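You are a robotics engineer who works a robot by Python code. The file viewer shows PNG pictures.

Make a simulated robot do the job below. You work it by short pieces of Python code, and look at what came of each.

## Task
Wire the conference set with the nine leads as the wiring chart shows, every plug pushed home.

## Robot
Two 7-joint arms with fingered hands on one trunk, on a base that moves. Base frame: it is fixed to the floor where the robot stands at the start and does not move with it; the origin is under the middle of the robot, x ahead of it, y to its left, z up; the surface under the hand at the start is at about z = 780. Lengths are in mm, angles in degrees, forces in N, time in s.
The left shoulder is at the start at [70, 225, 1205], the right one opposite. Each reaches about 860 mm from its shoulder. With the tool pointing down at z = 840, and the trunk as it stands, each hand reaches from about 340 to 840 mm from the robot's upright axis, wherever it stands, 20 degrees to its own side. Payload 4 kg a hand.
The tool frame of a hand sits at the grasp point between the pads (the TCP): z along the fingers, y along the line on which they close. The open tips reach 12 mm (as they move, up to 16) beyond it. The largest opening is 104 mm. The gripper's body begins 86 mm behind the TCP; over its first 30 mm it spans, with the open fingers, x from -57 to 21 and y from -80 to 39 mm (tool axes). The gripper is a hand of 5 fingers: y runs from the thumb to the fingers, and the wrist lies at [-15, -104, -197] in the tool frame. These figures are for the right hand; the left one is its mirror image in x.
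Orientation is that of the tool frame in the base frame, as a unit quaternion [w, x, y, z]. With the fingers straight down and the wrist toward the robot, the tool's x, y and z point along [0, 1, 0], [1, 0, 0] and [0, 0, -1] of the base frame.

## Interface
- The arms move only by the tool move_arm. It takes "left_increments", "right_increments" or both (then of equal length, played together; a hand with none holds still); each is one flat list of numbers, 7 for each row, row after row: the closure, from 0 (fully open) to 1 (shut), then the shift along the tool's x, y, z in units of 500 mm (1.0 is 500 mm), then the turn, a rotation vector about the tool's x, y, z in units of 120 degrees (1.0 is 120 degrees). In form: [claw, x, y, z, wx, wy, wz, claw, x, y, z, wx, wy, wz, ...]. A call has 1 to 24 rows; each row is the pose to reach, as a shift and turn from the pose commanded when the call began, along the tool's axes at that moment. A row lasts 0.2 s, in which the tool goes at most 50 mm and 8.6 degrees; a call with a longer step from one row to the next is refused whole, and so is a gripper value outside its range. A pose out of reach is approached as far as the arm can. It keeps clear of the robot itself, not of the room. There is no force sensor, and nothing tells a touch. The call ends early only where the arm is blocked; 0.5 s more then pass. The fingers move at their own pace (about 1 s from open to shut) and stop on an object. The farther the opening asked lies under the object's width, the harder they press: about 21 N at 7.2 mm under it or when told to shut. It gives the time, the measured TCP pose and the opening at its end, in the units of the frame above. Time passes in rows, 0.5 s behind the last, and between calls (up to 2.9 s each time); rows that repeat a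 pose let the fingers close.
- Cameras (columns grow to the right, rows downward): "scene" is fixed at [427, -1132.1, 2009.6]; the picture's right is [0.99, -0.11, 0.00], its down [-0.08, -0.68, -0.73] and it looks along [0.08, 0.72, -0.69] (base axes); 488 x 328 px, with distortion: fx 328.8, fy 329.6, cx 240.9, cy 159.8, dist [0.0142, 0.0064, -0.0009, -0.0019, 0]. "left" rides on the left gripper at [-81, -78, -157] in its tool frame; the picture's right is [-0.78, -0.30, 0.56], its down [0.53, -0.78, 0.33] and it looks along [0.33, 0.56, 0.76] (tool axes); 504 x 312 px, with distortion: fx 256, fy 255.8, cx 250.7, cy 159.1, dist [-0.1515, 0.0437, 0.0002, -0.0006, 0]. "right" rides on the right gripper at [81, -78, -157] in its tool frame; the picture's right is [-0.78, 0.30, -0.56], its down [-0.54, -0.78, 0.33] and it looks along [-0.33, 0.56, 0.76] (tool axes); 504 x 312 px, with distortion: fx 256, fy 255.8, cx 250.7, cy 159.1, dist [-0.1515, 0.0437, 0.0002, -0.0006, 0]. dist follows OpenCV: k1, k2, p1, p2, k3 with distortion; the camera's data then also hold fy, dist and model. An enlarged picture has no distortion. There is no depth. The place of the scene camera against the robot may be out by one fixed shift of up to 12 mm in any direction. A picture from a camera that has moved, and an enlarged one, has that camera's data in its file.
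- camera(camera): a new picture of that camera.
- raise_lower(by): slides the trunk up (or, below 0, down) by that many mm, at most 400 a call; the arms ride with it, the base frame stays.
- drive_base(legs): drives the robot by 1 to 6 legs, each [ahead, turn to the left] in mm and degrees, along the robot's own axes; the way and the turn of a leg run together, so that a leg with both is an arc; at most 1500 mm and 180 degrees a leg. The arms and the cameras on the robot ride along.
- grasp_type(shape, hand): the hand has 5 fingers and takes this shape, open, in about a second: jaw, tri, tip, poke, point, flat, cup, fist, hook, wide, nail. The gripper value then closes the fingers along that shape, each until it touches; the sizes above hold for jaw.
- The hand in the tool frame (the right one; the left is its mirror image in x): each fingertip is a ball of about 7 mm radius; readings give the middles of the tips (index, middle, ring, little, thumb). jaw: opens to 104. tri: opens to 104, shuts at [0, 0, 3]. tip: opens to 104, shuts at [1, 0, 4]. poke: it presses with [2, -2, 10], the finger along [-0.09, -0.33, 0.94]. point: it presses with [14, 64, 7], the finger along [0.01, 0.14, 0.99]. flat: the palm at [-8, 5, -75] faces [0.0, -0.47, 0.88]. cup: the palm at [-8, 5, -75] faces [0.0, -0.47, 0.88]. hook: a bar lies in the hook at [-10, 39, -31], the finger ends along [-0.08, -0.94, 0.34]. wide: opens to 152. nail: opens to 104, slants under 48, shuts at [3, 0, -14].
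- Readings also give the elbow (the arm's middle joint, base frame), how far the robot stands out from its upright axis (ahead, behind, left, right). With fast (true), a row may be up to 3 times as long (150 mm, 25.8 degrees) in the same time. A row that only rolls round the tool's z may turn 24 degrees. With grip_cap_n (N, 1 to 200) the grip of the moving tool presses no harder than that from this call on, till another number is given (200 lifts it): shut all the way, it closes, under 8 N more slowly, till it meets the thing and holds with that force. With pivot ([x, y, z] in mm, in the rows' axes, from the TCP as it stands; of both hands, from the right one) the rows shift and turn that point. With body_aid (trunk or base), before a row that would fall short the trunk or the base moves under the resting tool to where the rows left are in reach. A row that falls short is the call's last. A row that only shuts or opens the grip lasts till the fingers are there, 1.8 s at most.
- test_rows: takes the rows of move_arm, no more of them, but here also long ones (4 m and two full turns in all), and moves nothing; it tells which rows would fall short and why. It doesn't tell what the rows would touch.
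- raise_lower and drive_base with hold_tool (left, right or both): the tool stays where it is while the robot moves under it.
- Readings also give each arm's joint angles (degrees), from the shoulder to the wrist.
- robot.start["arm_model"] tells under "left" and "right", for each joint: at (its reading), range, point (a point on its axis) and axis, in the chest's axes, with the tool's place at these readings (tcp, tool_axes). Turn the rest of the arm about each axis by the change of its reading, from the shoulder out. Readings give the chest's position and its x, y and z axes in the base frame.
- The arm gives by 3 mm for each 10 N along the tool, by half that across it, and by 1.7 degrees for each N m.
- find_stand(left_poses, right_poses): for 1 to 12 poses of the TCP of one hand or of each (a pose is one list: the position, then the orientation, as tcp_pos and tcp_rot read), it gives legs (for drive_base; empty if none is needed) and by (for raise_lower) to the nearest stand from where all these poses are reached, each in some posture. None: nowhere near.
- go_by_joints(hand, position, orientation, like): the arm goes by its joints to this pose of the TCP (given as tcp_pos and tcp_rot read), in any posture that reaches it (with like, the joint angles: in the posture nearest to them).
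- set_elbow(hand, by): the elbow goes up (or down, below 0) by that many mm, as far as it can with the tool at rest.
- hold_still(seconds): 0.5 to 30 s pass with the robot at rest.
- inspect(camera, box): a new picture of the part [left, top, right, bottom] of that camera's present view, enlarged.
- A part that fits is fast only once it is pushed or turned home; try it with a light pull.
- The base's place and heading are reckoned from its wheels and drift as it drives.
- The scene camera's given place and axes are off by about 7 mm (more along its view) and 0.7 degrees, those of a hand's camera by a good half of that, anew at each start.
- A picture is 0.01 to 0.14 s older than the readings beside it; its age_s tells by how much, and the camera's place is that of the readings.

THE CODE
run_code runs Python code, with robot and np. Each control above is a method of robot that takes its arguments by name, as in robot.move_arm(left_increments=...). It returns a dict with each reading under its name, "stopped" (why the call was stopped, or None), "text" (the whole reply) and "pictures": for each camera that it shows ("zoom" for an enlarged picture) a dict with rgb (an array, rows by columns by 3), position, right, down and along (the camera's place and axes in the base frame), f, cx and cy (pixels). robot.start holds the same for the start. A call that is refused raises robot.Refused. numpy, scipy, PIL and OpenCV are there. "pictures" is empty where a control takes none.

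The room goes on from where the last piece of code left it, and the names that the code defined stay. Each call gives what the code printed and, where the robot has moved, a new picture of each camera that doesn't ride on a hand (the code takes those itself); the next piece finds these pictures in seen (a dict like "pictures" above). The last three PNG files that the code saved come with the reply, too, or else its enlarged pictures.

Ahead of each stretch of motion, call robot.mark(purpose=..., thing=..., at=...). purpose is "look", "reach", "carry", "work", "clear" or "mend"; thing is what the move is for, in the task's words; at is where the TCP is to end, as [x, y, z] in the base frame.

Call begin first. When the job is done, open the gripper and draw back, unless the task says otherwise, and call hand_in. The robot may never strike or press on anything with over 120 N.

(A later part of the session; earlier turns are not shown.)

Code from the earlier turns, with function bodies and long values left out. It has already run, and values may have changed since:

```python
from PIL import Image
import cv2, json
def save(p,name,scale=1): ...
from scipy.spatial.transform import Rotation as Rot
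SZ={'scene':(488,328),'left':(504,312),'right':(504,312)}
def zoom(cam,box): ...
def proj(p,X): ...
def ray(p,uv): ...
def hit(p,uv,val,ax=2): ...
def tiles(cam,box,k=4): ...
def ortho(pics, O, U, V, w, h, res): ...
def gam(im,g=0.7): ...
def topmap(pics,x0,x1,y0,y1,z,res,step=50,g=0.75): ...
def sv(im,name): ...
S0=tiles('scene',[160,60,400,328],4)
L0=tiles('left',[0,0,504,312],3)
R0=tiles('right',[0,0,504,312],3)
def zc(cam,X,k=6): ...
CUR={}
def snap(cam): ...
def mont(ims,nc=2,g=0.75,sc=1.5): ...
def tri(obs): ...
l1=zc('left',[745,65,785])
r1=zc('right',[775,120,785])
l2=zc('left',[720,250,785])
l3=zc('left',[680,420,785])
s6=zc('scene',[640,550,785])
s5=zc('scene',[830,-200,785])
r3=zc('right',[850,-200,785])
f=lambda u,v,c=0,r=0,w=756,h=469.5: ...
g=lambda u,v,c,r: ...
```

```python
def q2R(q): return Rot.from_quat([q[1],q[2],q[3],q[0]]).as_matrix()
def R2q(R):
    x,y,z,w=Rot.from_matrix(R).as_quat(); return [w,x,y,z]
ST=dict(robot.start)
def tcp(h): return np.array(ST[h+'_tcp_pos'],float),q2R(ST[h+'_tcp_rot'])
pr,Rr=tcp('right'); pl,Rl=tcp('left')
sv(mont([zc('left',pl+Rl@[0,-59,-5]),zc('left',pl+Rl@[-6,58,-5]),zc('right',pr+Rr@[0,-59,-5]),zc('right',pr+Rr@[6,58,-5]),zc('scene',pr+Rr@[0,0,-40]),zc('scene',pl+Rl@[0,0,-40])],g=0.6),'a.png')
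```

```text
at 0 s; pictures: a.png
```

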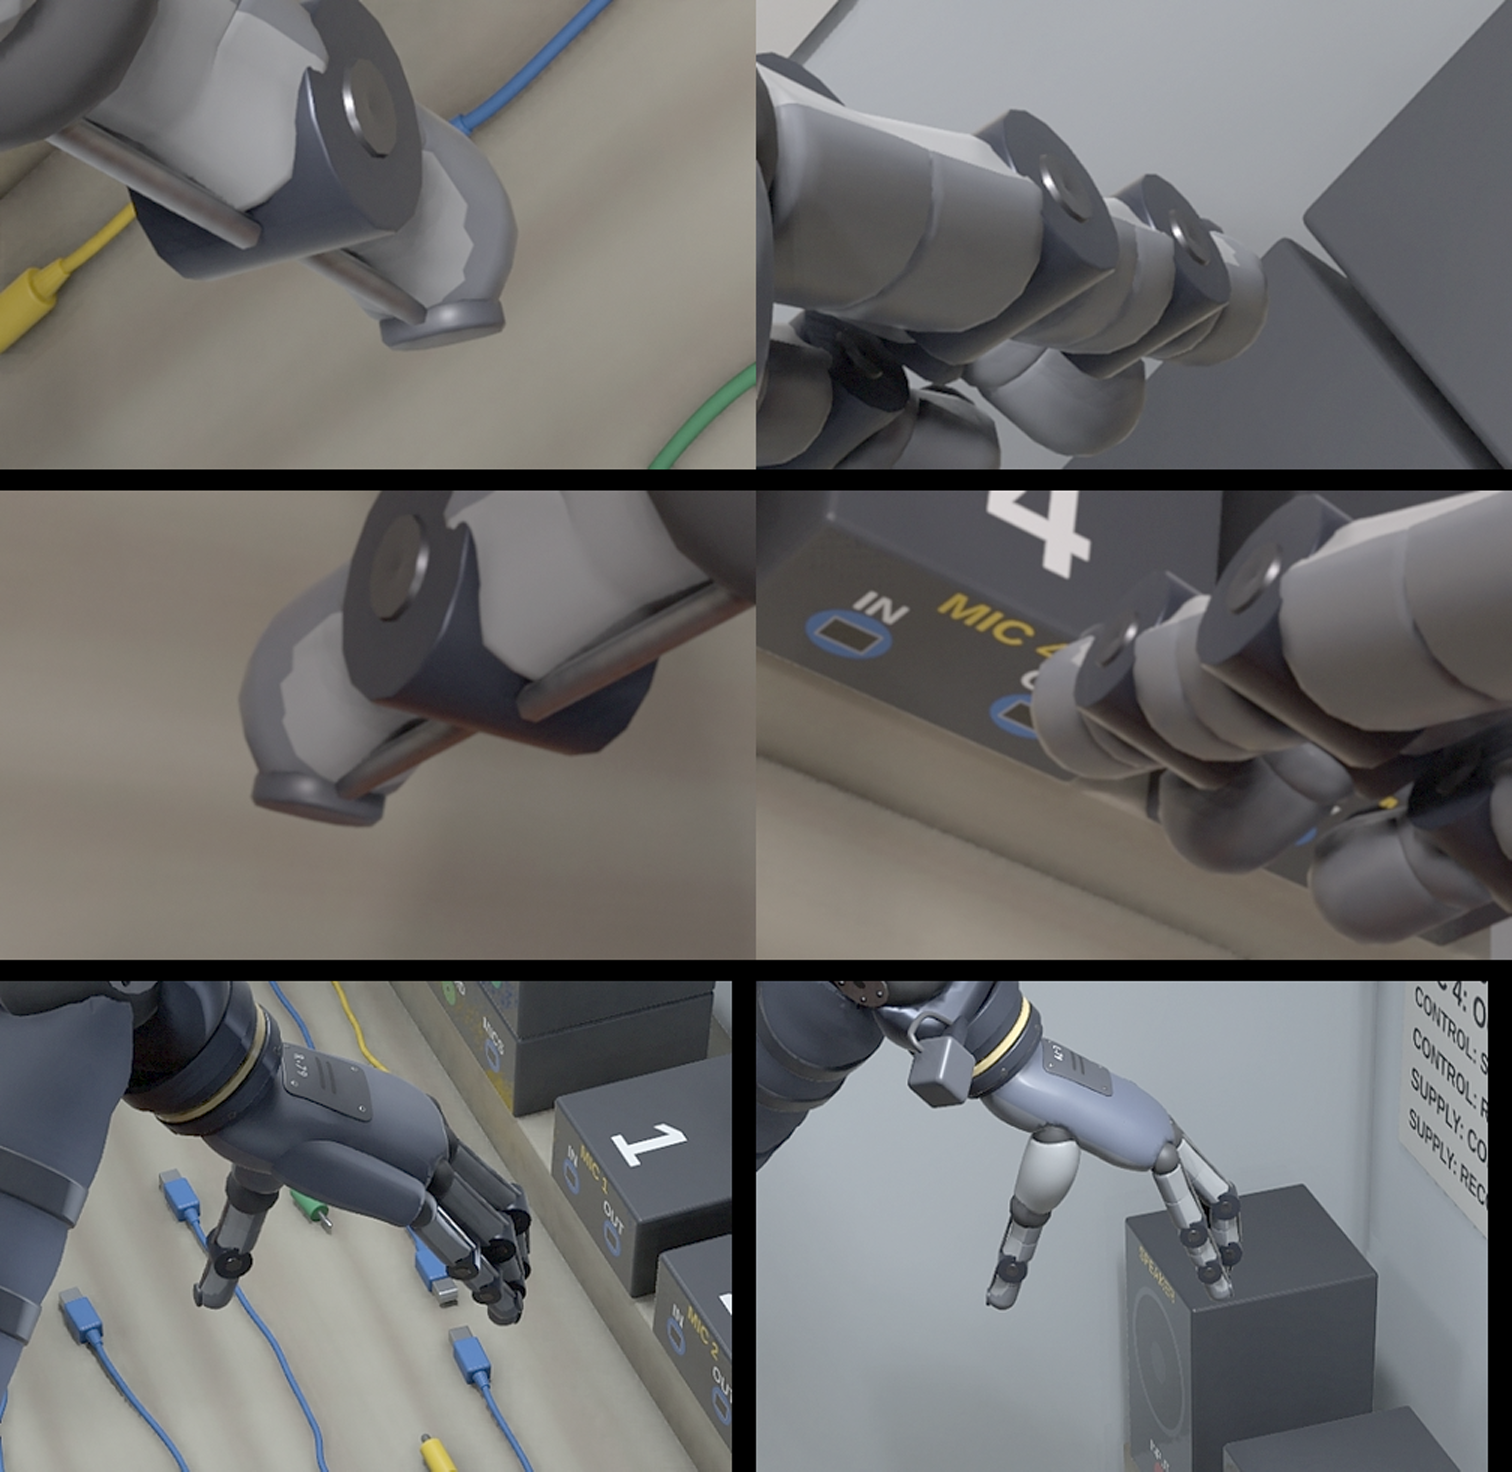

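```python
def upd(r):
    for k,v in r.items():
        if k not in('pictures','text'): ST[k]=v
    return r
robot.mark(purpose='reach',thing='blue lead',at=[544,-254,1133])
r=upd(robot.grasp_type(shape='tip',hand='right')); print(r['text'])
snap('right');snap('scene')
pr,Rr=tcp('right')
sv(mont([CUR['right'],zc('scene',pr+Rr@[0,0,-50])],g=0.6),'a.png')
```

```text
clock: 0.9
left_tcp_pos: [546.1, 280.2, 1173.5]
left_tcp_rot: [0.0, 0.707, 0.707, 0.0]
left_gripper_width: 103.5
left_shape: jaw
left_fingertips: [[-6.3, 58.1, 2.1], [11.7, 58.8, 4.1], [28.0, 59.7, 0.7], [42.8, 56.4, -18.9], [-0.3, -59.1, 2.5]]
left_joint angles: [74.5, 49.4, -36.5, 107.2, 61.8, -106.1, 38.2]
left_elbow: [291.5, 467.3, 1163.7]
right_tcp_pos: [544.2, -253.6, 1133.6]
right_tcp_rot: [0.0, 0.707, 0.707, 0.0]
right_gripper_width: 102.9
right_shape: tip
right_fingertips: [[0.8, 58.2, 2.5], [-9.7, -4.4, -42.2], [-24.8, -6.7, -49.6], [-37.5, -8.8, -55.6], [0.0, -58.0, 2.2]]
right_joint angles: [71.8, 49.7, -41.7, 111.7, -120.1, 101.8, -135.9]
right_elbow: [284.9, -466.9, 1148.9]
trunk travel left (down, up): [-700.0, 240.0]
robot x, y, heading: [-2.5, -0.4, 0.1]
stands out: [621.0, 270.0, 549.0, 549.0]
chest position: [0.5, 0.1, 1204.0]
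chest axes: [[1.0, 0.0, -0.0001], [0.0, 1.0, 0.0], [0.0001, 0.0, 1.0]]
at 1 s; pictures: scene, a.png
```

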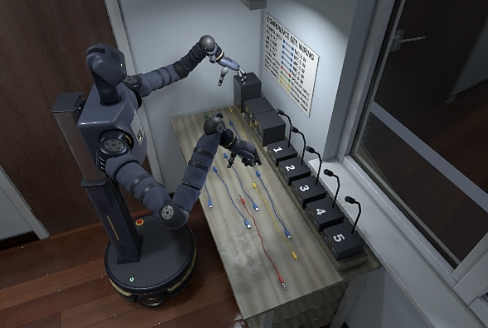

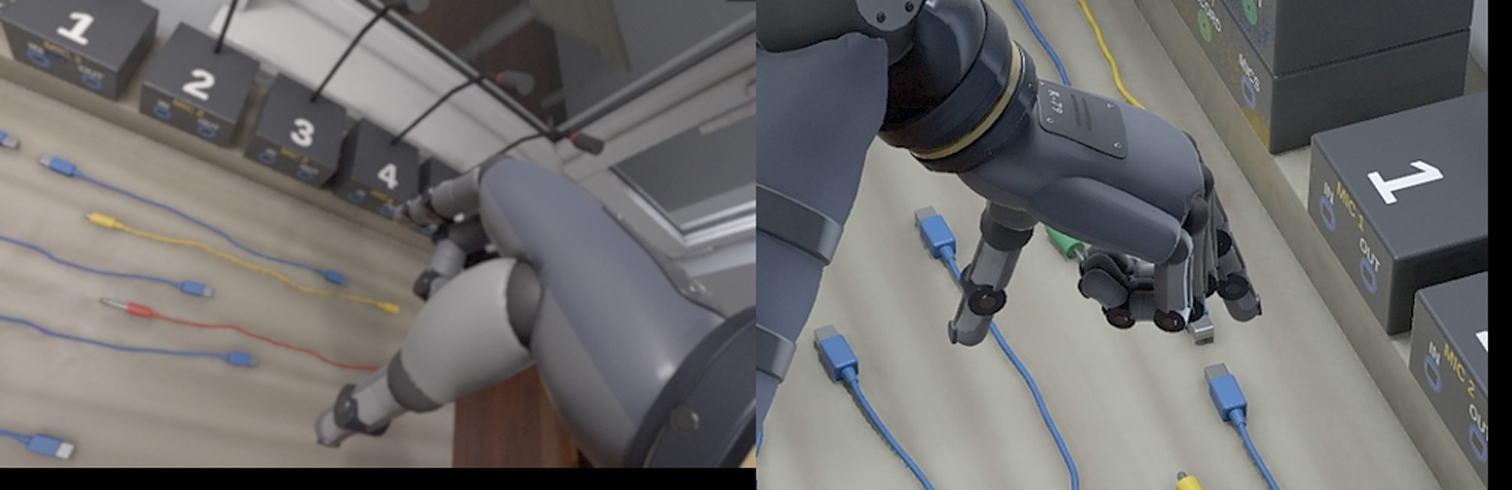

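```python
sv(mont([zoom('scene',[215,260,316,328]),zoom('scene',[290,260,391,328]),zoom('scene',[130,170,231,238]),zoom('scene',[0,150,244,314])],g=0.45),'a.png')
AM=robot.start['arm_model']
def rodr(w,t):
    K=np.array([[0,-w[2],w[1]],[w[2],0,-w[0]],[-w[1],w[0],0]]); return np.eye(3)+np.sin(t)*K+(1-np.cos(t))*K@K
for h in AM: print(h,np.linalg.norm(np.diff(np.array(AM[h]['point']),axis=0),axis=1))
def fk(h,q):
    m=AM[h]; R=np.eye(3); t=np.zeros(3); pts=[]; axs=[]
    for i in range(7):
        w=np.array(m['axis'][i]); w=w/np.linalg.norm(w); p=np.array(m['point'][i])
        pts.append(R@p+t); axs.append(R@w)
        Ri=rodr(w,np.radians(q[i]-m['at'][i])); t=R@(p-Ri@p)+t; R=R@Ri
    return R@np.array(m['tcp'])+t, R@np.array(m['tool_axes']).T, np.array(pts), np.array(axs)
for h in AM:
    p,R,pts,axs=fk(h,AM[h]['at']); print(np.round((pts-p)@R,1)[4:], np.round(axs@R,3)[-1])
    print(np.round(fk(h,[0,0,0,0,0,0,0])[2],1),np.round(fk(h,[0,0,0,0,0,0,0])[3],2))
```

```text
left [ 70.          98.96908608 231.86319242 101.14321529 210.8282002
  54.98017825]
right [ 70.          98.97924025 231.93037748 101.18211304 210.82205767
  54.98017825]
[[ 140.4 -196.4  -54.9]
 [  15.  -104.5 -197.2]
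 [  15.   -71.4 -153.3]] [-0.    -0.602 -0.799]
[[ 6.980e+01  1.550e+02  1.000e-01]
 [ 6.980e+01  2.250e+02  1.000e-01]
 [ 6.980e+01  2.250e+02 -9.890e+01]
 [ 8.990e+01  2.250e+02 -3.299e+02]
 [ 6.990e+01  2.250e+02 -4.290e+02]
 [ 6.990e+01  2.250e+02 -6.398e+02]
 [ 6.990e+01  2.250e+02 -6.948e+02]] [[ 0. -1.  0.]
 [ 1.  0.  0.]
 [-0. -0.  1.]
 [-0. -1. -0.]
 [-0. -0.  1.]
 [-0. -1. -0.]
 [-0. -0.  1.]]
[[-158.7 -196.8  -73.7]
 [ -15.1 -104.4 -197.3]
 [ -15.1  -71.3 -153.4]] [-0.     0.602  0.799]
[[ 6.980e+01 -1.550e+02  1.000e-01]
 [ 6.980e+01 -2.250e+02  1.000e-01]
 [ 6.980e+01 -2.251e+02 -9.890e+01]
 [ 8.980e+01 -2.250e+02 -3.299e+02]
 [ 6.990e+01 -2.251e+02 -4.291e+02]
 [ 6.990e+01 -2.251e+02 -6.400e+02]
 [ 6.990e+01 -2.250e+02 -6.949e+02]] [[ 0. -1.  0.]
 [-1.  0. -0.]
 [ 0. -0. -1.]
 [ 0. -1.  0.]
 [ 0. -0. -1.]
 [ 0. -1. -0.]
 [ 0.  0. -1.]]
at 1 s; pictures: a.png
```

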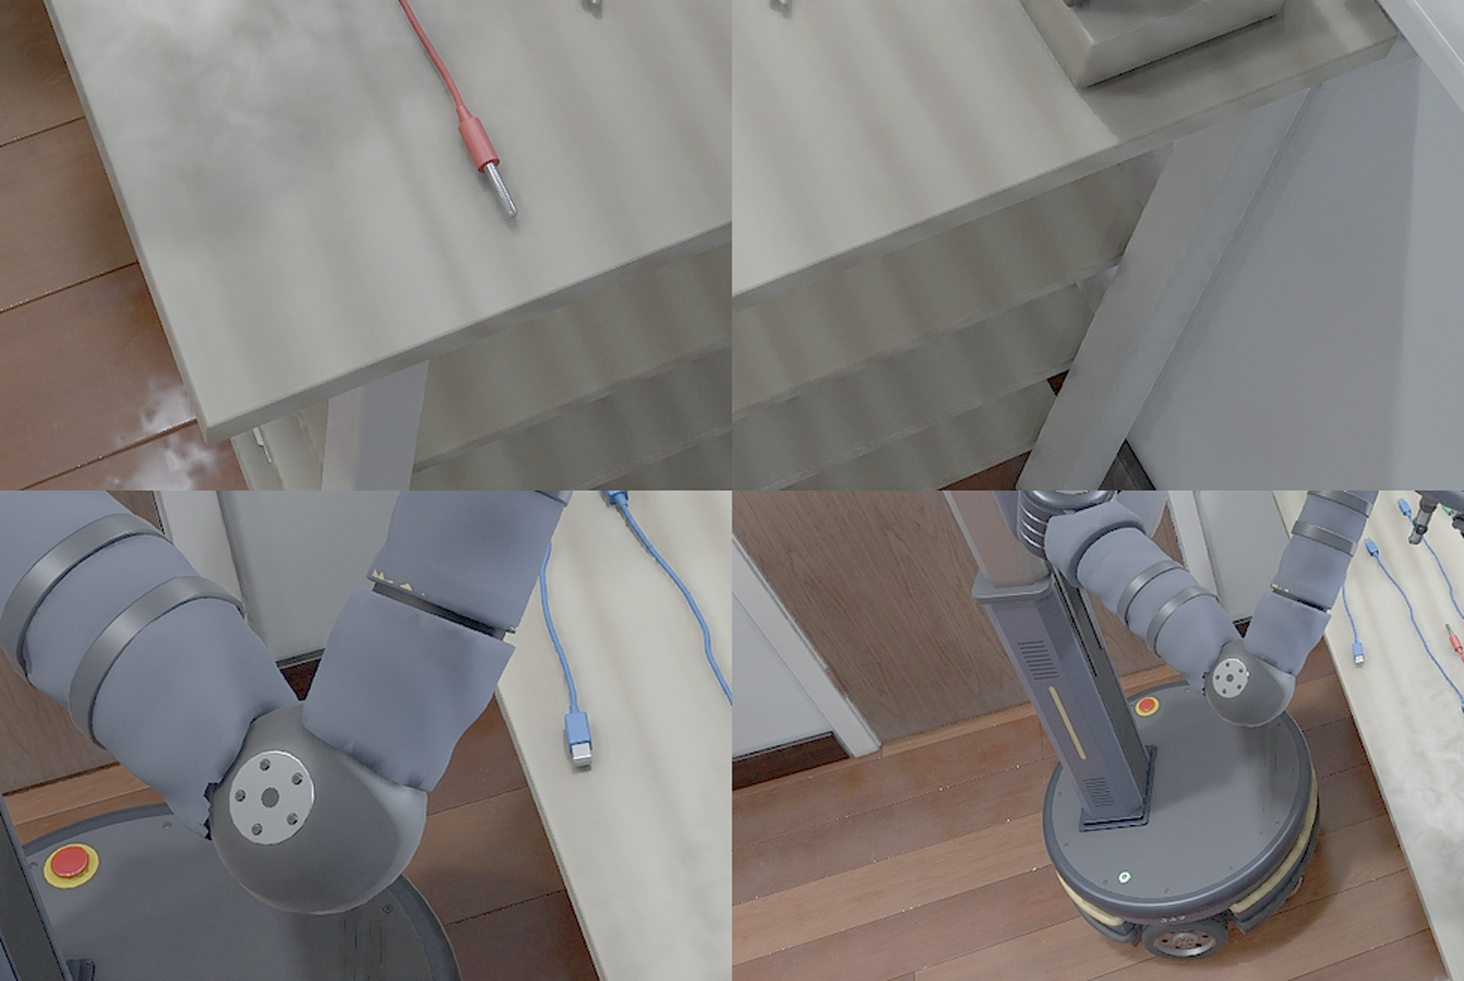

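```python
TA=np.radians(14.0)
RT=np.array([[np.cos(TA),-np.sin(TA),0],[np.sin(TA),np.cos(TA),0],[0,0,1]])
toT=lambda X:np.asarray(X,float)@RT
toB=lambda X:np.asarray(X,float)@RT.T
np.set_printoptions(precision=2,suppress=True,linewidth=160)
z1=zoom('scene',[215,260,316,328]); z3=zoom('scene',[130,170,231,238]); z4=zoom('scene',[0,150,244,314]); z2=zoom('scene',[290,260,391,328])
print('corner',toT(hit(z1,g(207,430,0,0),782)),toT(hit(z1,g(45,0,0,0),782)),toT(hit(z3,g(497,690,0,1),782)))
for z in (0,100,200): print('door bottom',z,toT(hit(z1,g(232,441,0,0),z)),toT(hit(z1,g(245,488,0,0),z)))
for z in (400,500,600,700): print('leg',z,toT(hit(z1,g(330,400,0,0),z)),toT(hit(z1,g(258,428,0,0),z)))
print('wall floor',toT(hit(z4,g(738,790,1,1),0)),toT(hit(z4,g(850,762,1,1),0)),toT(hit(z4,g(880,750,1,1),0)),toT(hit(z3,g(310,683,0,1),0)))
print('back corner',toT(hit(z2,g(1392,40,1,0),782)))
def topT(pics,a0,a1,b0,b1,z,res,step=50,g=0.75):
    im=np.ascontiguousarray(gam(ortho(pics,toB([a1,b1,z]),toB([0,-1,0]),toB([-1,0,0]),b1-b0,a1-a0,res),g))
    for x in np.arange(np.ceil(a0/step)*step,a1,step):
        v=int((a1-x)*res); cv2.putText(im,'%d'%x,(2,v+4),0,0.4,(255,255,0),1)
        for y in np.arange(np.ceil(b0/step)*step,b1,step): cv2.drawMarker(im,(int((b1-y)*res),v),(255,255,255),0,4,1)
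    for y in np.arange(np.ceil(b0/step)*step,b1,step):
        u=int((b1-y)*res); cv2.putText(im,'%d'%y,(u-12,12),0,0.4,(255,255,0),1)
    return im
sv(np.vstack([topT(S0,280,800,-800,560,787,1.15),topT(L0,280,800,-800,560,787,1.15)]),'a.png')
sv(topT(L0,560,760,-20,540,787,2.7,step=20),'b.png')
```

```text
corner [ 310.98 -770.2   782.  ] [ 307.8  -518.81  782.  ] [ 307.47 -166.25  782.  ]
door bottom 0 [ 435.54 -510.32    0.  ] [ 432.29 -547.47   -0.  ]
door bottom 100 [ 420.85 -544.72  100.  ] [ 417.77 -580.03  100.  ]
door bottom 200 [ 406.17 -579.13  200.  ] [ 403.24 -612.59  200.  ]
leg 400 [ 446.32 -646.24  400.  ] [ 395.57 -646.26  400.  ]
leg 500 [ 427.31 -680.76  500.  ] [ 379.72 -680.78  500.  ]
leg 600 [ 408.31 -715.27  600.  ] [ 363.87 -715.29  600.  ]
leg 700 [ 389.31 -749.78  700.  ] [ 348.02 -749.8   700.  ]
wall floor [-967.04  509.89    0.  ] [-731.21  501.46   -0.  ] [-666.68  512.57    0.  ] [224.15 574.41   0.  ]
back corner [ 907.24 -767.46  782.  ]
at 1 s; pictures: a.png, b.png
```

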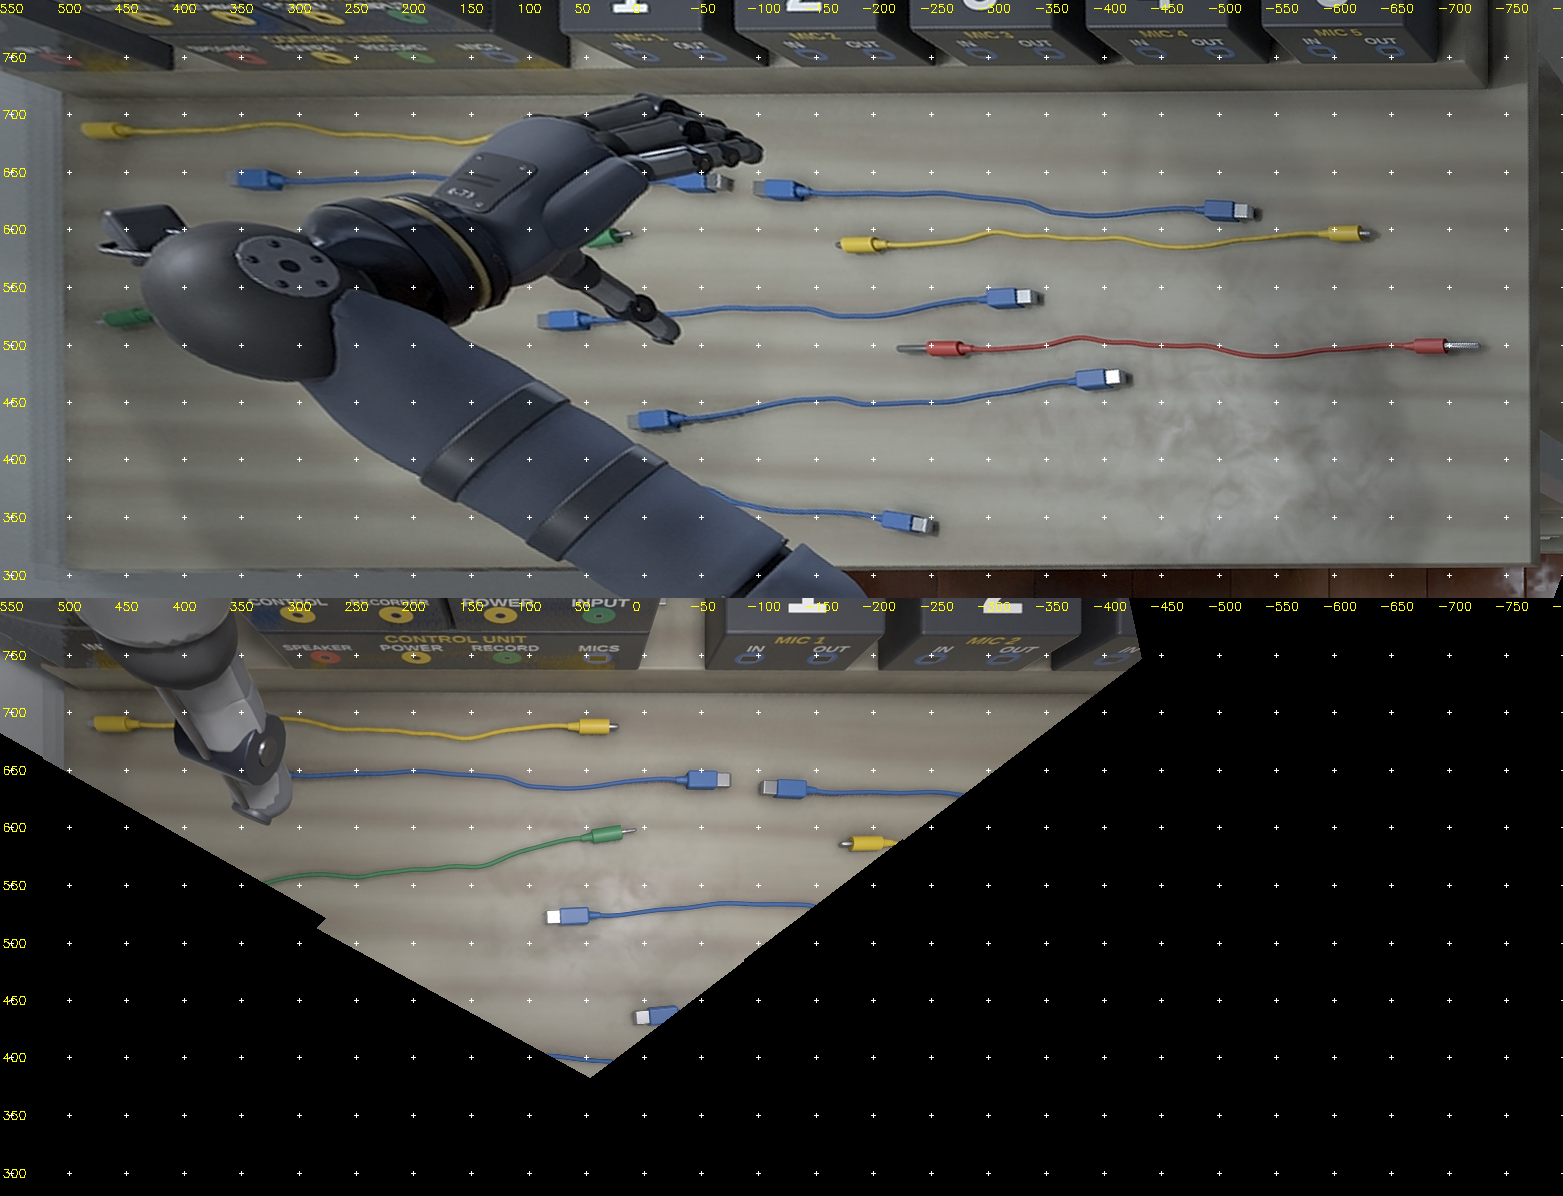

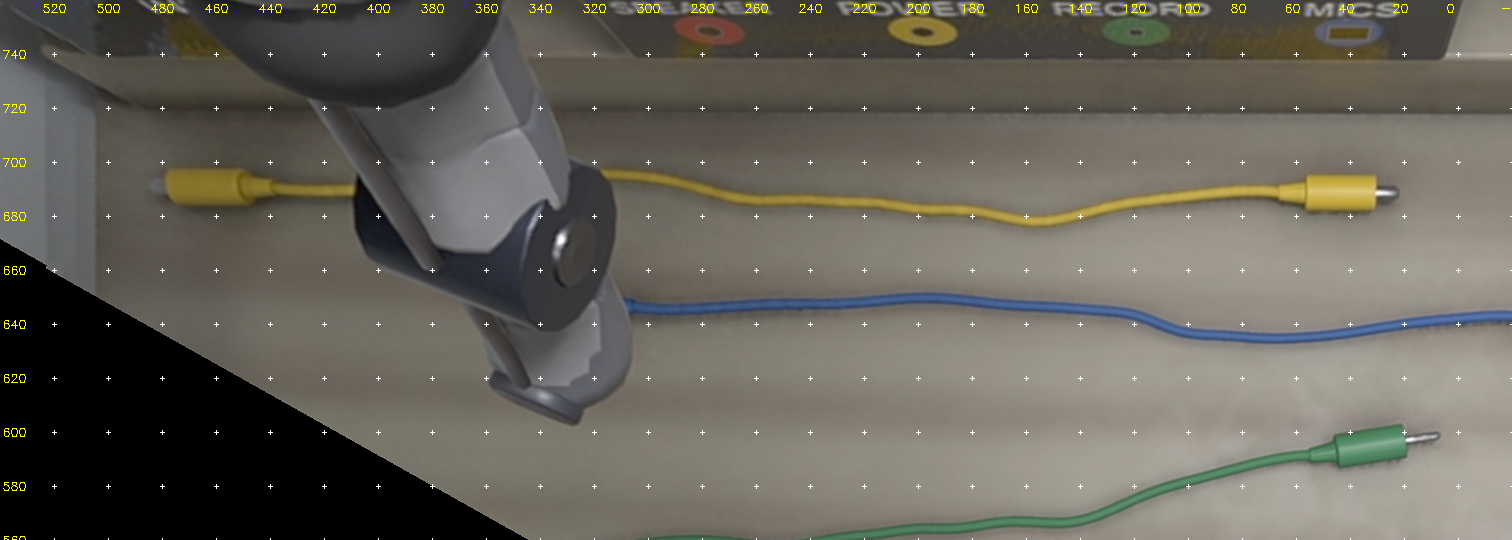

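```python
def ori(h,psi,th,roll=0):
    # table frame orientation; plug direction psi (deg, 0 = into panel, +90 = left), tilt th, roll about the plug axis
    psi,th=np.radians([psi,th]); d=np.array([np.cos(psi),np.sin(psi),0]); up=np.array([0,0,1.])
    z=np.sin(th)*d-np.cos(th)*up; e=np.cos(th)*d+np.sin(th)*up
    x=e if h=='right' else -e
    return rodr(d,np.radians(roll))@np.stack([x,np.cross(z,x),z],1)
Rx=lambda d:rodr([1,0,0],np.radians(d)); Ry=lambda d:rodr([0,1,0],np.radians(d)); Rz=lambda d:rodr([0,0,1],np.radians(d))
Z0={h:fk(h,[0]*7) for h in AM}
LIM=np.array(AM['left']['range'])
def ikall(h,p,R,phis=np.arange(-30,140,5)):
    # p,R in the chest frame. returns list of (phi,q,elbow)
    s=1 if h=='left' else -1
    S=np.array([69.8,225*s,0]); p0,R0_,pts0,_=Z0[h]
    Rh=R@R0_.T; W=p+Rh@(pts0[5]-p0)
    D=np.linalg.norm(W-S); u=np.array([20,0,-330.]); v=np.array([-20,0,-310.])
    c=(D*D-u@u-v@v)/2/np.linalg.norm(u)/np.linalg.norm(v)
    if abs(c)>1: return []
    q4=np.degrees(np.arccos(c)+np.arctan(20/330)+np.arctan(20/310))
    w0=u+Ry(-q4)@v; e1=w0/np.linalg.norm(w0); e2=u-(u@e1)*e1; e2/=np.linalg.norm(e2); A=np.stack([e1,e2,np.cross(e1,e2)],1)
    f1=(W-S)/D; dn=np.array([0,0,-1.]); f2=dn-(dn@f1)*f1; f2/=np.linalg.norm(f2)
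    out=[]
    for phi in phis:
        g2=rodr(f1,np.radians(phi*s))@f2; Ru=np.stack([f1,g2,np.cross(f1,g2)],1)@A.T
        e=Rot.from_matrix(Ru).as_euler('YXZ',degrees=True)
        Rw=(Ru@Ry(-q4)).T@Rh; w=Rot.from_matrix(Rw).as_euler('ZYZ',degrees=True)
        wrap=lambda a:(a+180)%360-180
        for ee in (e,[wrap(e[0]+180),wrap(180-e[1]),wrap(e[2]+180)]):
          for ww in (w,[wrap(w[0]+180),-w[1],wrap(w[2]+180)]):
            q=np.array([-ee[0],s*ee[1],s*ee[2],q4,s*ww[0],-ww[1],s*ww[2]])
            if np.all(q>LIM[:,0]+2) and np.all(q<LIM[:,1]-2): out.append((phi,q,S+Ru@u))
    return out
p,R,_,_=fk('right',AM['right']['at']); print([ (o[0],o[1]) for o in ikall('right',p,R,[60,70,80])])
def feas(h,pT,RTt,stand):
    a,b,hd,zc_=stand; C=Rz(hd); o=np.array([a,b,zc_])
    sol=ikall(h,C.T@(np.array(pT,float)-o),C.T@RTt)
    res=[]
    for phi,q,E in sol:
        Et=C@E+o
        if Et[1]>425 or (Et[2]<870 and Et[0]>230): continue
        res.append((phi,q,Et))
    return res
def summ(res):
    out=[]
    for sg in (1,-1):
        r=[x for x in res if x[1][5]*sg>0 and abs(x[1][1])<90]
        if r:
            m=min(r,key=lambda x:abs(x[0]-50)); out.append('%+d phi %d..%d q=%s'%(sg,r[0][0],r[-1][0],np.round(m[1]).astype(int)))
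    return ' | '.join(out)
TH=35
for stand in [(0,0,-14,1204),(0,0,-14,1100),(40,0,0,1100),(40,0,30,1100)]:
    print('STAND',stand)
    for nm,h,p,psi in [('B2L','right',(634,-125,788),90),('B2R hook','right',(618,-500,788),-90),('B4R hook','right',(471,-390,788),-90),('RL','right',(499,-260,788),90),('B5L','right',(400,140,788),90),('B1L','right',(644,335,788),90),('GL','right',(525,450,788),90),('front','right',(400,-300,788),180),
        ('M5in','right',(701,-632,862),0),('M3in','right',(701,-352,862),0),('M1in','right',(701,-72,862),0),('Cmics','right',(701,46,862),0),('Rpw','right',(701,114,924),0),('Csp','right',(701,250,862),0),
        ('Y1R','left',(688,45,788),-90),('B1R','left',(640,-50,788),-90),('B4R','left',(471,-390,788),-90),('front','left',(400,100,788),-180),('M1in','left',(701,-72,862),0),('Csp','left',(701,250,862),0),('Sp','left',(701,410,862),0)]:
        print('  ',nm,h[0],summ(feas(h,p,ori(h,psi,TH),stand)))
```

```text
[(60, array([  72.84,   50.39,  -43.21,  111.64,   60.69, -100.94,   44.64])), (60, array([  72.84,   50.39,  -43.21,  111.64, -119.31,  100.94, -135.36])), (70, array([ 83.09,  55.53, -57.39, 111.64,  66.44, -93.32,  48.45])), (70, array([  83.09,   55.53,  -57.39,  111.64, -113.56,   93.32, -131.55])), (80, array([ 96.64,  58.81, -74.77, 111.64,  71.68, -85.38,  51.48])), (80, array([  96.64,   58.81,  -74.77,  111.64, -108.32,   85.38, -128.52]))]
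STAND (0, 0, -14, 1204)
   B2L r +1 phi -25..135 q=[  47   12  -55   58 -116   38 -158] | -1 phi -30..135 q=[ 47  12 -55  58  64 -38  22]
   B2R hook r 
   B4R hook r +1 phi -30..135 q=[  66    7  -95   36 -115  113   29] | -1 phi 90..135 q=[  66    7  -95   36   65 -113 -151]
   RL r +1 phi -30..135 q=[  22   34  -33   88 -114   48 -166] | -1 phi -30..135 q=[ 22  34 -33  88  66 -48  14]
   B5L r -1 phi -25..120 q=[ 39   3 -90  96   3 -56 100]
   B1L r 
   GL r 
   front r +1 phi 45..135 q=[ 47  21 -45  48 -95 110 107] | -1 phi 45..135 q=[  47   21  -45   48   85 -110  -73]
   M5in r 
   M3in r +1 phi -25..135 q=[ 49   1 -31  52 159  74 -64] | -1 phi -25..135 q=[ 56   8 -55  52  -1 -76 128]
   M1in r 
   Cmics r 
   Rpw r 
   Csp r 
   Y1R l +1 phi 5..135 q=[  30   32  -34   75 -133   39 -138] | -1 phi -30..135 q=[ 30  32 -34  75  47 -39  42]
   B1R l +1 phi 0..100 q=[  32   28  -45   83 -152   42 -114] | -1 phi -30..130 q=[ 32  28 -45  83  28 -42  66]
   B4R l +1 phi 85..105 q=[  63  -17 -107   54 -161   50  -47] | -1 phi 25..105 q=[ 47 -16 -80  54   1 -53 113]
   front l +1 phi 25..135 q=[ 16  37 -25  90 -91  94 137] | -1 phi 25..130 q=[ 16  37 -25  90  89 -94 -43]
   M1in l +1 phi 0..135 q=[ 56 -13 -43  37 160  98 -32] | -1 phi 0..100 q=[ 61  -9 -61  37   0 -99 155]
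   Csp l +1 phi -30..135 q=[ 28  23 -17  86 160  95 -59] | -1 phi -30..100 q=[ 34  35 -35  86  -4 -98 135]
   Sp l +1 phi -30..130 q=[ 21  24  10  84 161  78 -79] | -1 phi -30..60 q=[ 21  44 -13  84  -1 -82 121]
STAND (0, 0, -14, 1100)
   B2L r +1 phi 30..135 q=[  52   17  -53   72 -121   50 -145] | -1 phi 30..130 q=[ 52  17 -53  72  59 -50  35]
   B2R hook r 
   B4R hook r +1 phi 115..135 q=[  87   13 -118   56  -85  113   38] | -1 phi 115..135 q=[  87   13 -118   56   95 -113 -142]
   RL r +1 phi -30..130 q=[  28   39  -30  101 -115   59 -153] | -1 phi -30..130 q=[ 28  39 -30 101  65 -59  27]
   B5L r +1 phi 75..135 q=[  65    1  -99  108 -162   65  -62] | -1 phi -15..130 q=[ 41   1 -80 108  11 -72  92]
   B1L r 
   GL r 
   front r +1 phi 60..135 q=[ 55  30 -53  65 -78 111 122] | -1 phi 60..130 q=[  55   30  -53   65  102 -111  -58]
   M5in r +1 phi -30..135 q=[  77   20  -52   16 -158   48  -85] | -1 phi -30..135 q=[ 77  19 -47  16  17 -48  94]
   M3in r +1 phi -20..135 q=[  72   16  -72   62 -160   86  -49] | -1 phi -20..135 q=[ 63  11 -52  62   4 -88 121]
   M1in r 
   Cmics r 
   Rpw r 
   Csp r 
   Y1R l +1 phi 45..125 q=[  35   37  -32   88 -133   53 -130] | -1 phi 45..130 q=[ 35  37 -32  88  47 -53  50]
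   B1R l +1 phi 50..125 q=[  38   32  -42   95 -147   57 -111] | -1 phi 50..135 q=[ 38  32 -42  95  33 -57  69]
   B4R l +1 phi 70..120 q=[  64  -12  -89   69 -161   65  -61] | -1 phi 25..120 q=[ 53 -14 -74  69   8 -68 107]
   front l +1 phi 50..125 q=[ 22  42 -22 102 -83  99 152] | -1 phi 50..125 q=[ 22  42 -22 102  97 -99 -28]
   M1in l +1 phi 5..135 q=[ 61 -11 -40  50 159 111 -42] | -1 phi 5..110 q=[  67   -5  -58   50    1 -113  148]
   Csp l +1 phi 70..130 q=[  57   48  -57   94 -161  107  -36] | -1 phi 35..110 q=[  43   38  -34   94    1 -109  128]
   Sp l +1 phi -30..-30 q=[  44   -2   43   92  134   73 -118] | -1 phi -30..55 q=[ 29  49 -12  92   6 -94 116]
STAND (40, 0, 0, 1100)
   B2L r +1 phi 50..120 q=[  33   36  -35   98 -130   55 -134] | -1 phi 50..130 q=[ 33  36 -35  98  50 -55  46]
   B2R hook r 
   B4R hook r +1 phi 110..135 q=[  88   44 -116   87  -85  112   55] | -1 phi 110..135 q=[  88   44 -116   87   95 -112 -125]
   RL r +1 phi -25..110 q=[  -7   43    6  118 -115   62 -154] | -1 phi -25..110 q=[ -7  43   6 118  65 -62  26]
   B5L r +1 phi 115..135 q=[  94   -1 -126  123 -161   70  -14] | -1 phi -30..115 q=[ 46  14 -87 123   5 -82 111]
   B1L r 
   GL r 
   front r +1 phi 60..125 q=[ 27  51 -25  90 -76 110 130] | -1 phi 60..125 q=[  27   51  -25   90  104 -110  -50]
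   M5in r +1 phi -30..125 q=[  46   52  -26   65 -161   67  -79] | -1 phi -30..125 q=[ 44  50 -20  65  16 -68  98]
   M3in r +1 phi -30..130 q=[  60   43  -61   92 -161   98  -43] | -1 phi -30..125 q=[  46   34  -38   92    3 -101  122]
   M1in r +1 phi 0..135 q=[ 49  -8 -40  73 154 112 -55] | -1 phi 0..100 q=[  49   -8  -40   73  -26 -112  125]
   Cmics r +1 phi 70..125 q=[  74  -16  -79   46 -158  108  -25] | -1 phi 40..125 q=[  67  -19  -63   46    1 -110  147]
   Rpw r 
   Csp r 
   Y1R l +1 phi 40..130 q=[  45   25  -48   84 -134   52 -128] | -1 phi 40..135 q=[ 45  25 -48  84  46 -52  52]
   B1R l +1 phi 45..130 q=[  46   19  -57   91 -148   56 -110] | -1 phi 45..135 q=[ 46  19 -57  91  32 -56  70]
   B4R l 
   front l +1 phi 50..130 q=[ 35  33 -42  99 -83  97 153] | -1 phi 50..125 q=[ 35  33 -42  99  97 -97 -27]
   M1in l 
   Csp l +1 phi 70..135 q=[  65   32  -69   90 -161  107  -36] | -1 phi 30..110 q=[  52   24  -48   90    1 -109  129]
   Sp l +1 phi -30..-30 q=[  43  -14   30   90  131   73 -114] | -1 phi -30..50 q=[ 44  39 -33  90   5 -95 117]
STAND (40, 0, 30, 1100)
   B2L r +1 phi 55..100 q=[ -23   43   26  118 -126   55 -137] | -1 phi 55..100 q=[-23  43  26 118  54 -55  43]
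   B2R hook r +1 phi -30..130 q=[  52   78  -74   60 -108  113   21] | -1 phi -30..130 q=[  52   78  -74   60   72 -113 -159]
   B4R hook r 
   RL r +1 phi 65..75 q=[ -52   23   57  125  -98   57 -169] | -1 phi 5..75 q=[-41  16  61 125  77 -70   8]
   B5L r +1 phi -30..10 q=[ -8  16 -39 141 161  84 -99] | -1 phi -30..125 q=[ 32  39 -77 141  -8 -94 123]
   B1L r +1 phi 65..135 q=[  59   19  -71   79 -160   61  -73] | -1 phi 40..135 q=[ 50  15 -56  79  13 -64  97]
   GL r +1 phi 75..135 q=[  68   -2  -88   69 -159   67  -54] | -1 phi 25..135 q=[ 54  -5 -67  69   6 -70 110]
   front r +1 phi 70..90 q=[-45  47  48 104 -73 111 123] | -1 phi 70..90 q=[ -45   47   48  104  107 -111  -57]
   M5in r +1 phi -30..80 q=[ -28   54   61   78 -158   68  -91] | -1 phi -30..80 q=[-28  54  61  78  22 -68  89]
   M3in r +1 phi 70..90 q=[ -22   64   25  114 -161  100  -45] | -1 phi 45..90 q=[  -9   50   26  114    5 -103  117]
   M1in r +1 phi 100..130 q=[  90   52 -106  106 -128  112    4] | -1 phi 115..130 q=[ 106   46 -127  106   63 -101 -169]
   Cmics r +1 phi 105..135 q=[  93   31 -109   89 -118  111    9] | -1 phi 110..135 q=[  97   29 -115   89   66 -108 -170]
   Rpw r +1 phi 110..135 q=[ 100   19 -111   77 -109  112    5]
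   Csp r +1 phi 15..135 q=[  77  -14  -70   23 -161  109  -19] | -1 phi 15..135 q=[  75  -15  -56   23    3 -110  157]
   Y1R l +1 phi 35..120 q=[  63  -18  -65   37 -113   42 -157] | -1 phi 35..125 q=[ 63 -18 -65  37  67 -42  23]
   B1R l +1 phi 45..105 q=[  57  -20  -71   53 -131   43 -132] | -1 phi 45..105 q=[ 57 -20 -71  53  49 -43  48]
   B4R l 
   front l +1 phi 30..135 q=[ 56  -3 -65  65 -83 101 138] | -1 phi 30..120 q=[  56   -3  -65   65   97 -101  -42]
   M1in l 
   Csp l +1 phi 70..130 q=[  74  -15  -79   49 -160   86  -45] | -1 phi 35..130 q=[ 66 -17 -63  49   2 -88 127]
   Sp l +1 phi 0..135 q=[  75    1  -75   49 -159   75  -55] | -1 phi 0..135 q=[ 67  -3 -56  49   5 -77 116]
at 1 s; pictures: none, as the robot has not moved
```

```python
def marg(h,p,R,stand):
    res=[x for x in feas(h,p,R,stand) if x[1][5]<0 and abs(x[1][1])<90 and 20<=x[0]<=95]
    if not res: return None
    def sc(q): return min(115-abs(q[5]),172-abs(q[6]),164-abs(q[4]),q[1]+23,(q[3]-8)*0.6,144-q[3])
    m=max(res,key=lambda x:sc(x[1])); return int(sc(m[1]))
poses=[('RL','right',(499,-260,788),90,0),('Y2L','right',(587,-190,788),90,0),('B2L','right',(634,-125,788),90,0),('B5L','right',(400,140,788),90,0),('B1L*','right',(600,100,788),90,0),
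 ('M5in','right',(705,-632,862),0,0),('M3in','right',(705,-352,862),0,0),('M2in','right',(705,-212,862),0,0),('M1out','right',(705,-128,862),0,0),('Cmics','right',(705,46,862),0,0),('Rpw35','right',(705,114,924),0,35),('Csp50','right',(705,250,862),0,50),('Csp75','right',(705,250,862),0,75),
 ('Y1R','left',(688,45,788),-90,0),('B1R','left',(640,-50,788),-90,0),('RR*','left',(570,-150,788),-90,0),('M1in','left',(705,-72,862),0,0),('Cmics','left',(705,46,862),0,0),('Crec-20','left',(705,114,862),0,-20),('Sc-30','left',(705,250,924),0,-30),('Sp','left',(705,410,862),0,0)]
print(' '*22,' '.join('%7s'%(p[0]) for p in poses))
for a in (0,40):
  for hd in (-14,0,10,20):
    for zc_ in (1110,1160):
        st=(a,0,hd,zc_)
        print('%22s'%(st,),' '.join('%7s'%marg(h,p,ori(h,psi,35,ro),st) for nm,h,p,psi,ro in poses))
```

```text
RL     Y2L     B2L     B5L    B1L*    M5in    M3in    M2in   M1out   Cmics   Rpw35   Csp50   Csp75     Y1R     B1R     RR*    M1in   Cmics Crec-20   Sc-30      Sp
     (0, 0, -14, 1110)      44      45      37      25      20    None      31      22       9    None    None    None    None      47      49      44       9       5      12      20      23
     (0, 0, -14, 1160)      49      41      34      26      18    None      28      21       6    None    None    None    None      44      48      49      11       9      15      24      31
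       (0, 0, 0, 1110)      33      47      47      27      40      24      27      17      14    None       8    None       2      37      42      34    None      14      18      25      28
       (0, 0, 0, 1160)      39      50      44      32      38      20      29      20      17    None       7    None    None      34      39      32    None      17      21      27      34
      (0, 0, 10, 1110)      28      39      47      20      48      30      24      13       9      10      12       3       6      29      29      20    None    None      22      29      33
      (0, 0, 10, 1160)      34      45      49      26      49      27      26      16      12      13      16       2       7      24      27      19    None    None      21      31      31
      (0, 0, 20, 1110)      25      34      40      13      39      34      23      10       5       3       6       8      18      14      13       7    None    None       5      26      23
      (0, 0, 20, 1160)      31      39      45      19      44      31      25      14       9       6      10       7      19       7      10       5    None    None       3      26      20
    (40, 0, -14, 1110)      36      50      45      25      24      21      28      19      16    None    None    None    None      47      40      37       2    None       7      11      18
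    (40, 0, -14, 1160)      41      47      41      27      23      17      30      21      15    None    None    None    None      50      46      42       5       3      11      16      27
      (40, 0, 0, 1110)      26      38      46      22      42      32      22      11       8       6       9    None       5      45      48      35    None       7      13      17      22
      (40, 0, 0, 1160)      32      43      50      28      41      30      25      15      12       3       9    None       3      41      45      34    None      10      15      22      30
     (40, 0, 10, 1110)      22      31      38      16      40      37      20       8       3       3       6       3      19      37      33      23    None       8      17      24      27
     (40, 0, 10, 1160)      28      37      43      22      45      35      23      12       7       6      10       3      19      34      32      22    None       6      21      26      33
     (40, 0, 20, 1110)      19      26      31       9      31      40      20       6    None    None       5      12      28      24      19      11    None    None      14      29      33
     (40, 0, 20, 1160)      25      32      37      16      37      38      22      10       4    None       7      13      30      21      17      10    None    None      13      31      31
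at 1 s; pictures: none, as the robot has not moved
```

```python
poses2=poses+[('M1in R','right',(705,-72,862),0,0),('Csp90','right',(705,250,862),0,90),('Csp60','right',(705,250,862),0,60),('Cpw-25','left',(705,182,862),0,-25)]
print(' '*22,' '.join('%7s'%(p[0]) for p in poses2))
for a in (0,15,30):
  for hd in (8,12,16):
    for zc_ in (1204,):
        st=(a,0,hd,zc_)
        print('%22s'%(st,),' '.join('%7s'%marg(h,p,ori(h,psi,35,ro),st) for nm,h,p,psi,ro in poses2))
st=(25,0,12,1204)
for ro in (50,65,80):
    print(ro)
    for x in feas('right',(705,250,862),ori('right',0,35,ro),st):
        if x[1][5]<0 and abs(x[1][1])<90 and x[0]%15==0: print('  ',x[0],np.round(x[1]),np.round(x[2]))
```

```text
RL     Y2L     B2L     B5L    B1L*    M5in    M3in    M2in   M1out   Cmics   Rpw35   Csp50   Csp75     Y1R     B1R     RR*    M1in   Cmics Crec-20   Sc-30      Sp  M1in R   Csp90   Csp60  Cpw-25
       (0, 0, 8, 1204)      41      50      45      33      44      23      32      22      18       8      13    None       7      21      27      20    None    None      22      32      30      17      12       2      30
      (0, 0, 12, 1204)      39      49      47      31      46      25      32      21      17      15      17       2       8      15      20      14    None    None      17      33      26      15      14       6      26
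      (0, 0, 16, 1204)      38      47      49      28      48      27      31      20      15      14      17       6      13       5      13       8    None    None       9      29      21      13      23       6      22
      (15, 0, 8, 1204)      38      49      47      32      46      26      31      20      16      12      14    None       7      25      29      21    None    None      23      31      33      15      11       3      31
     (15, 0, 12, 1204)      37      46      49      29      48      28      30      19      15      13      17       3      12      20      23      16    None    None      19      33      29      13      22       5      28
     (15, 0, 16, 1204)      36      44      50      27      50      30      30      18      13      11      15       5      19      14      16      10    None    None      13      32      25      11      30       9      24
      (30, 0, 8, 1204)      36      46      49      30      48      29      30      19      14      12      14    None      11      29      31      22    None       5      24      29      36      13      21       3      29
     (30, 0, 12, 1204)      35      43      50      28      50      31      29      18      13      11      15       3      18      25      25      17    None    None      20      31      33      11      29       8      28
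     (30, 0, 16, 1204)      34      41      47      25      48      32      29      17      11       9      12       6      24      20      19      12    None    None      16      33      29       9      33      13      25
50
   30 [ 58. -18. -45.  37.  11. -69. 170.] [ 381.  -39. 1051.]
   120 [  84.  -15. -124.   37.   87.  -49. -170.] [ 423.  -41. 1159.]
65
   0 [ 45. -20. -19.  50.  -2. -63. 158.] [340. -41. 998.]
   15 [ 47. -15. -32.  50.   8. -63. 165.] [ 360.  -64. 1002.]
   75 [  68.   -2.  -85.   50.   49.  -51. -168.] [ 432. -111. 1081.]
   90 [  74.   -2.  -98.   50.   59.  -45. -163.] [ 442. -109. 1109.]
   105 [  80.   -4. -112.   50.   69.  -40. -159.] [ 446. -100. 1138.]
   120 [  85.   -7. -125.   50.   80.  -33. -156.] [ 445.  -85. 1165.]
   135 [  90.  -11. -138.   50.   93.  -27. -155.] [ 439.  -66. 1188.]
80
   0 [ 39. -16. -19.  55.  12. -54. 155.] [330. -66. 972.]
   15 [ 42. -10. -31.  55.  20. -52. 164.] [351. -92. 976.]
   75 [  64.    4.  -85.   55.   49.  -36. -163.] [ 433. -147. 1062.]
   90 [  71.    4.  -99.   55.   55.  -30. -154.] [ 445. -143. 1094.]
   105 [  78.    2. -112.   55.   61.  -24. -146.] [ 453. -133. 1125.]
   120 [  83.   -1. -126.   55.   65.  -17. -137.] [ 454. -115. 1155.]
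   135 [  88.   -6. -139.   55.   66.  -11. -124.] [ 450.  -93. 1180.]
at 1 s; pictures: none, as the robot has not moved
```

```python
def show(h,p,R,st,step=20):
    sol=[]
    a,b,hd,zc_=st; C=Rz(hd); o=np.array([a,b,zc_])
    global LIM
    L=LIM.copy(); LIM=L.copy(); LIM[4]=[-190,190]; LIM[6]=[-190,190]
    for phi,q,E in ikall(h,C.T@(np.array(p,float)-o),C.T@R,np.arange(0,125,step)):
        if q[5]<0 and abs(q[1])<90: print('   ',phi,np.round(q).astype(int),np.round(C@E+o).astype(int))
    LIM=L
st=(25,0,12,1204)
for nm,p,psi,ro in [('RL',(499,-260,788),90,0),('pick140',(450,-300,788),140,0),('pick130 far',(500,-450,788),130,0),('M5in',(705,-632,862),0,0),('M3in',(705,-352,862),0,0),('M1in',(705,-72,862),0,0),('Cmics',(705,46,862),0,0),('Rpw',(705,114,924),0,25)]:
    print(nm); show('right',p,ori('right',psi,35,ro),st)
for nm,p,psi,ro in [('Y1R',(688,45,788),-90,0),('Sp',(705,410,862),0,0),('Cpw',(705,182,862),0,0),('park',(450,320,980),-90,0)]:
    print(nm); show('left',p,ori('left',psi,35,ro),st)
```

```text
RL
    0 [ -1  -1  47 108  46 -88 -17] [ 147 -210  874]
    20 [-12  10  36 108  56 -75  -7] [ 106 -285  885]
    40 [-20  24  26 108  63 -61   3] [  86 -362  918]
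    60 [-27  39  17 108  70 -45  11] [  89 -431  968]
    80 [-31  54   8 108  74 -30  19] [ 114 -485 1030]
    100 [-33  70  -4 108  73 -14  32] [ 159 -517 1095]
    120 [ -4  84 -44 108 -46  -4 163] [ 219 -523 1157]
pick140
    20 [   2   23   35   85   67 -112  -46] [ 197 -335  905]
    40 [ -5  34  24  85  82 -99 -42] [ 176 -394  935]
    60 [-10  47  12  85  97 -85 -42] [ 171 -447  980]
    80 [-12  60  -2  85 112 -71 -46] [ 184 -487 1036]
    100 [ -5  72 -24  85 130 -59 -54] [ 214 -509 1095]
    120 [ 42  81 -84  85 152 -51 -67] [ 256 -511 1151]
pick130 far
    20 [  17   41   39   46   63 -108  -62] [ 270 -408  977]
    40 [  12   47   24   46   82 -101  -60] [ 252 -435  994]
    60 [  8  55   8  46 100 -93 -60] [ 242 -460 1020]
    80 [  9  62 -11  46 118 -85 -62] [ 243 -480 1051]
    100 [ 16  69 -36  46 137 -79 -67] [ 253 -492 1085]
    120 [ 35  74 -73  46 157 -74 -74] [ 273 -495 1116]
M5in
    0 [ 31  30  40  59 -15 -54  69] [ 331 -346  973]
    20 [ 25  38  26  59  -5 -56  81] [ 305 -386  981]
    40 [ 21  47  11  59   6 -56  94] [ 287 -425 1004]
    60 [ 20  57  -7  59  16 -54 106] [ 278 -457 1040]
    80 [ 27  66 -30  59  26 -51 118] [ 280 -479 1083]
    100 [ 46  72 -66  59  35 -45 129] [ 293 -489 1129]
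    120 [  78   72 -114   59   44  -39  141] [ 315 -484 1172]
M3in
    0 [ 22   7  16  90 -35 -78  93] [ 289 -220  909]
    20 [ 20  20   2  90 -23 -85 106] [ 287 -293  921]
    40 [ 22  34 -13  90 -10 -89 120] [ 295 -358  955]
    60 [ 29  47 -32  90   4 -90 134] [ 313 -407 1007]
    80 [ 45  56 -59  90  17 -87 149] [ 338 -435 1070]
    100 [ 70  59 -96  90  30 -81 162] [ 366 -437 1138]
    120 [  93   54 -130   90   41  -73  174] [ 396 -415 1202]
M1in
    0 [ 32  -9 -14  74 -49 -95 120] [ 314 -111  940]
    20 [  37    2  -30   74  -31 -103  130] [ 347 -163  950]
    40 [  44   11  -47   74  -12 -108  142] [ 382 -204  978]
    60 [  54   18  -66   74    7 -108  155] [ 415 -231 1022]
    80 [  66   20  -86   74   27 -105  167] [ 443 -240 1076]
    100 [  78   19 -106   74   44  -97  177] [ 462 -230 1134]
    120 [  89   14 -126   74   60  -88 -175] [ 470 -201 1188]
Cmics
    0 [ 44 -19 -19  50 -49 -96 135] [339 -45 994]
    20 [  48  -12  -36   50  -30 -102  142] [ 366  -75 1001]
    40 [  54   -6  -54   50  -10 -105  150] [ 393  -98 1020]
    60 [  61   -3  -71   50   10 -105  159] [ 417 -112 1050]
    80 [  69   -1  -89   50   30 -102  167] [ 436 -115 1087]
    100 [  77   -2 -107   50   49  -96  174] [ 446 -107 1126]
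    120 [  85   -6 -125   50   67  -89  179] [ 446  -89 1162]
Rpw
    0 [ 47 -20 -18  62 -30 -98 139] [ 349  -40 1009]
    20 [  52  -11  -34   62  -11 -102  149] [ 381  -78 1017]
    40 [  58   -4  -50   62    8 -102  160] [ 412 -110 1043]
    60 [ 67   1 -68  62  27 -99 170] [ 438 -131 1081]
    80 [ 76   4 -85  62  45 -93 179] [ 455 -140 1128]
    100 [  86    3 -103   62   62  -84 -175] [ 462 -134 1179]
    120 [  96   -1 -121   62   78  -74 -171] [ 457 -116 1226]
Y1R
    0 [ 39 -12 -14  48  31 -48   7] [276 207 968]
    20 [ 43  -5 -32  48  43 -43  16] [284 245 974]
    40 [ 48   1 -51  48  54 -37  24] [296 277 991]
    60 [ 54   5 -69  48  66 -30  32] [ 312  300 1018]
    80 [ 62   6 -89  48  79 -22  37] [ 329  311 1050]
    100 [  70    5 -108   48   97  -14   38] [ 346  309 1085]
    120 [  77    2 -127   48  137   -6   16] [ 360  294 1118]
Sp
    0 [ 41  -3  -3  62 -35 -68  98] [275 265 967]
    20 [ 43   7 -21  62 -22 -73 108] [272 315 976]
    40 [ 48  15 -39  62  -8 -75 118] [ 274  360 1000]
    60 [ 56  22 -59  62   7 -76 129] [ 283  394 1037]
    80 [ 66  25 -81  62  21 -73 140] [ 296  414 1082]
    100 [  77   25 -103   62   35  -68  150] [ 313  416 1130]
    120 [  87   21 -124   62   48  -61  158] [ 331  401 1175]
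Cpw
    0 [ 41 -20 -21  55 -46 -81 118] [283 165 984]
    20 [ 46 -12 -38  55 -29 -87 126] [298 206 991]
    40 [ 52  -6 -55  55 -11 -90 135] [ 316  242 1012]
    60 [ 60  -2 -72  55   6 -90 144] [ 335  266 1045]
    80 [ 69   0 -90  55  24 -88 153] [ 352  277 1085]
    100 [  78   -2 -108   55   41  -83  161] [ 366  273 1127]
    120 [  86   -6 -125   55   57  -76  168] [ 374  254 1167]
park
    0 [  22    9   21  116   50 -111    8] [169 321 909]
    20 [ 17  25  11 116  63 -96  18] [120 396 925]
    40 [ 15  41   1 116  72 -80  25] [ 82 465 969]
    60 [ 17  58 -12 116  81 -63  29] [  60  520 1037]
    80 [ 34  73 -39 116  89 -46  31] [  55  554 1121]
    100 [  98   77 -113  116  102  -28   28] [  69  564 1210]
at 1 s; pictures: none, as the robot has not moved
```

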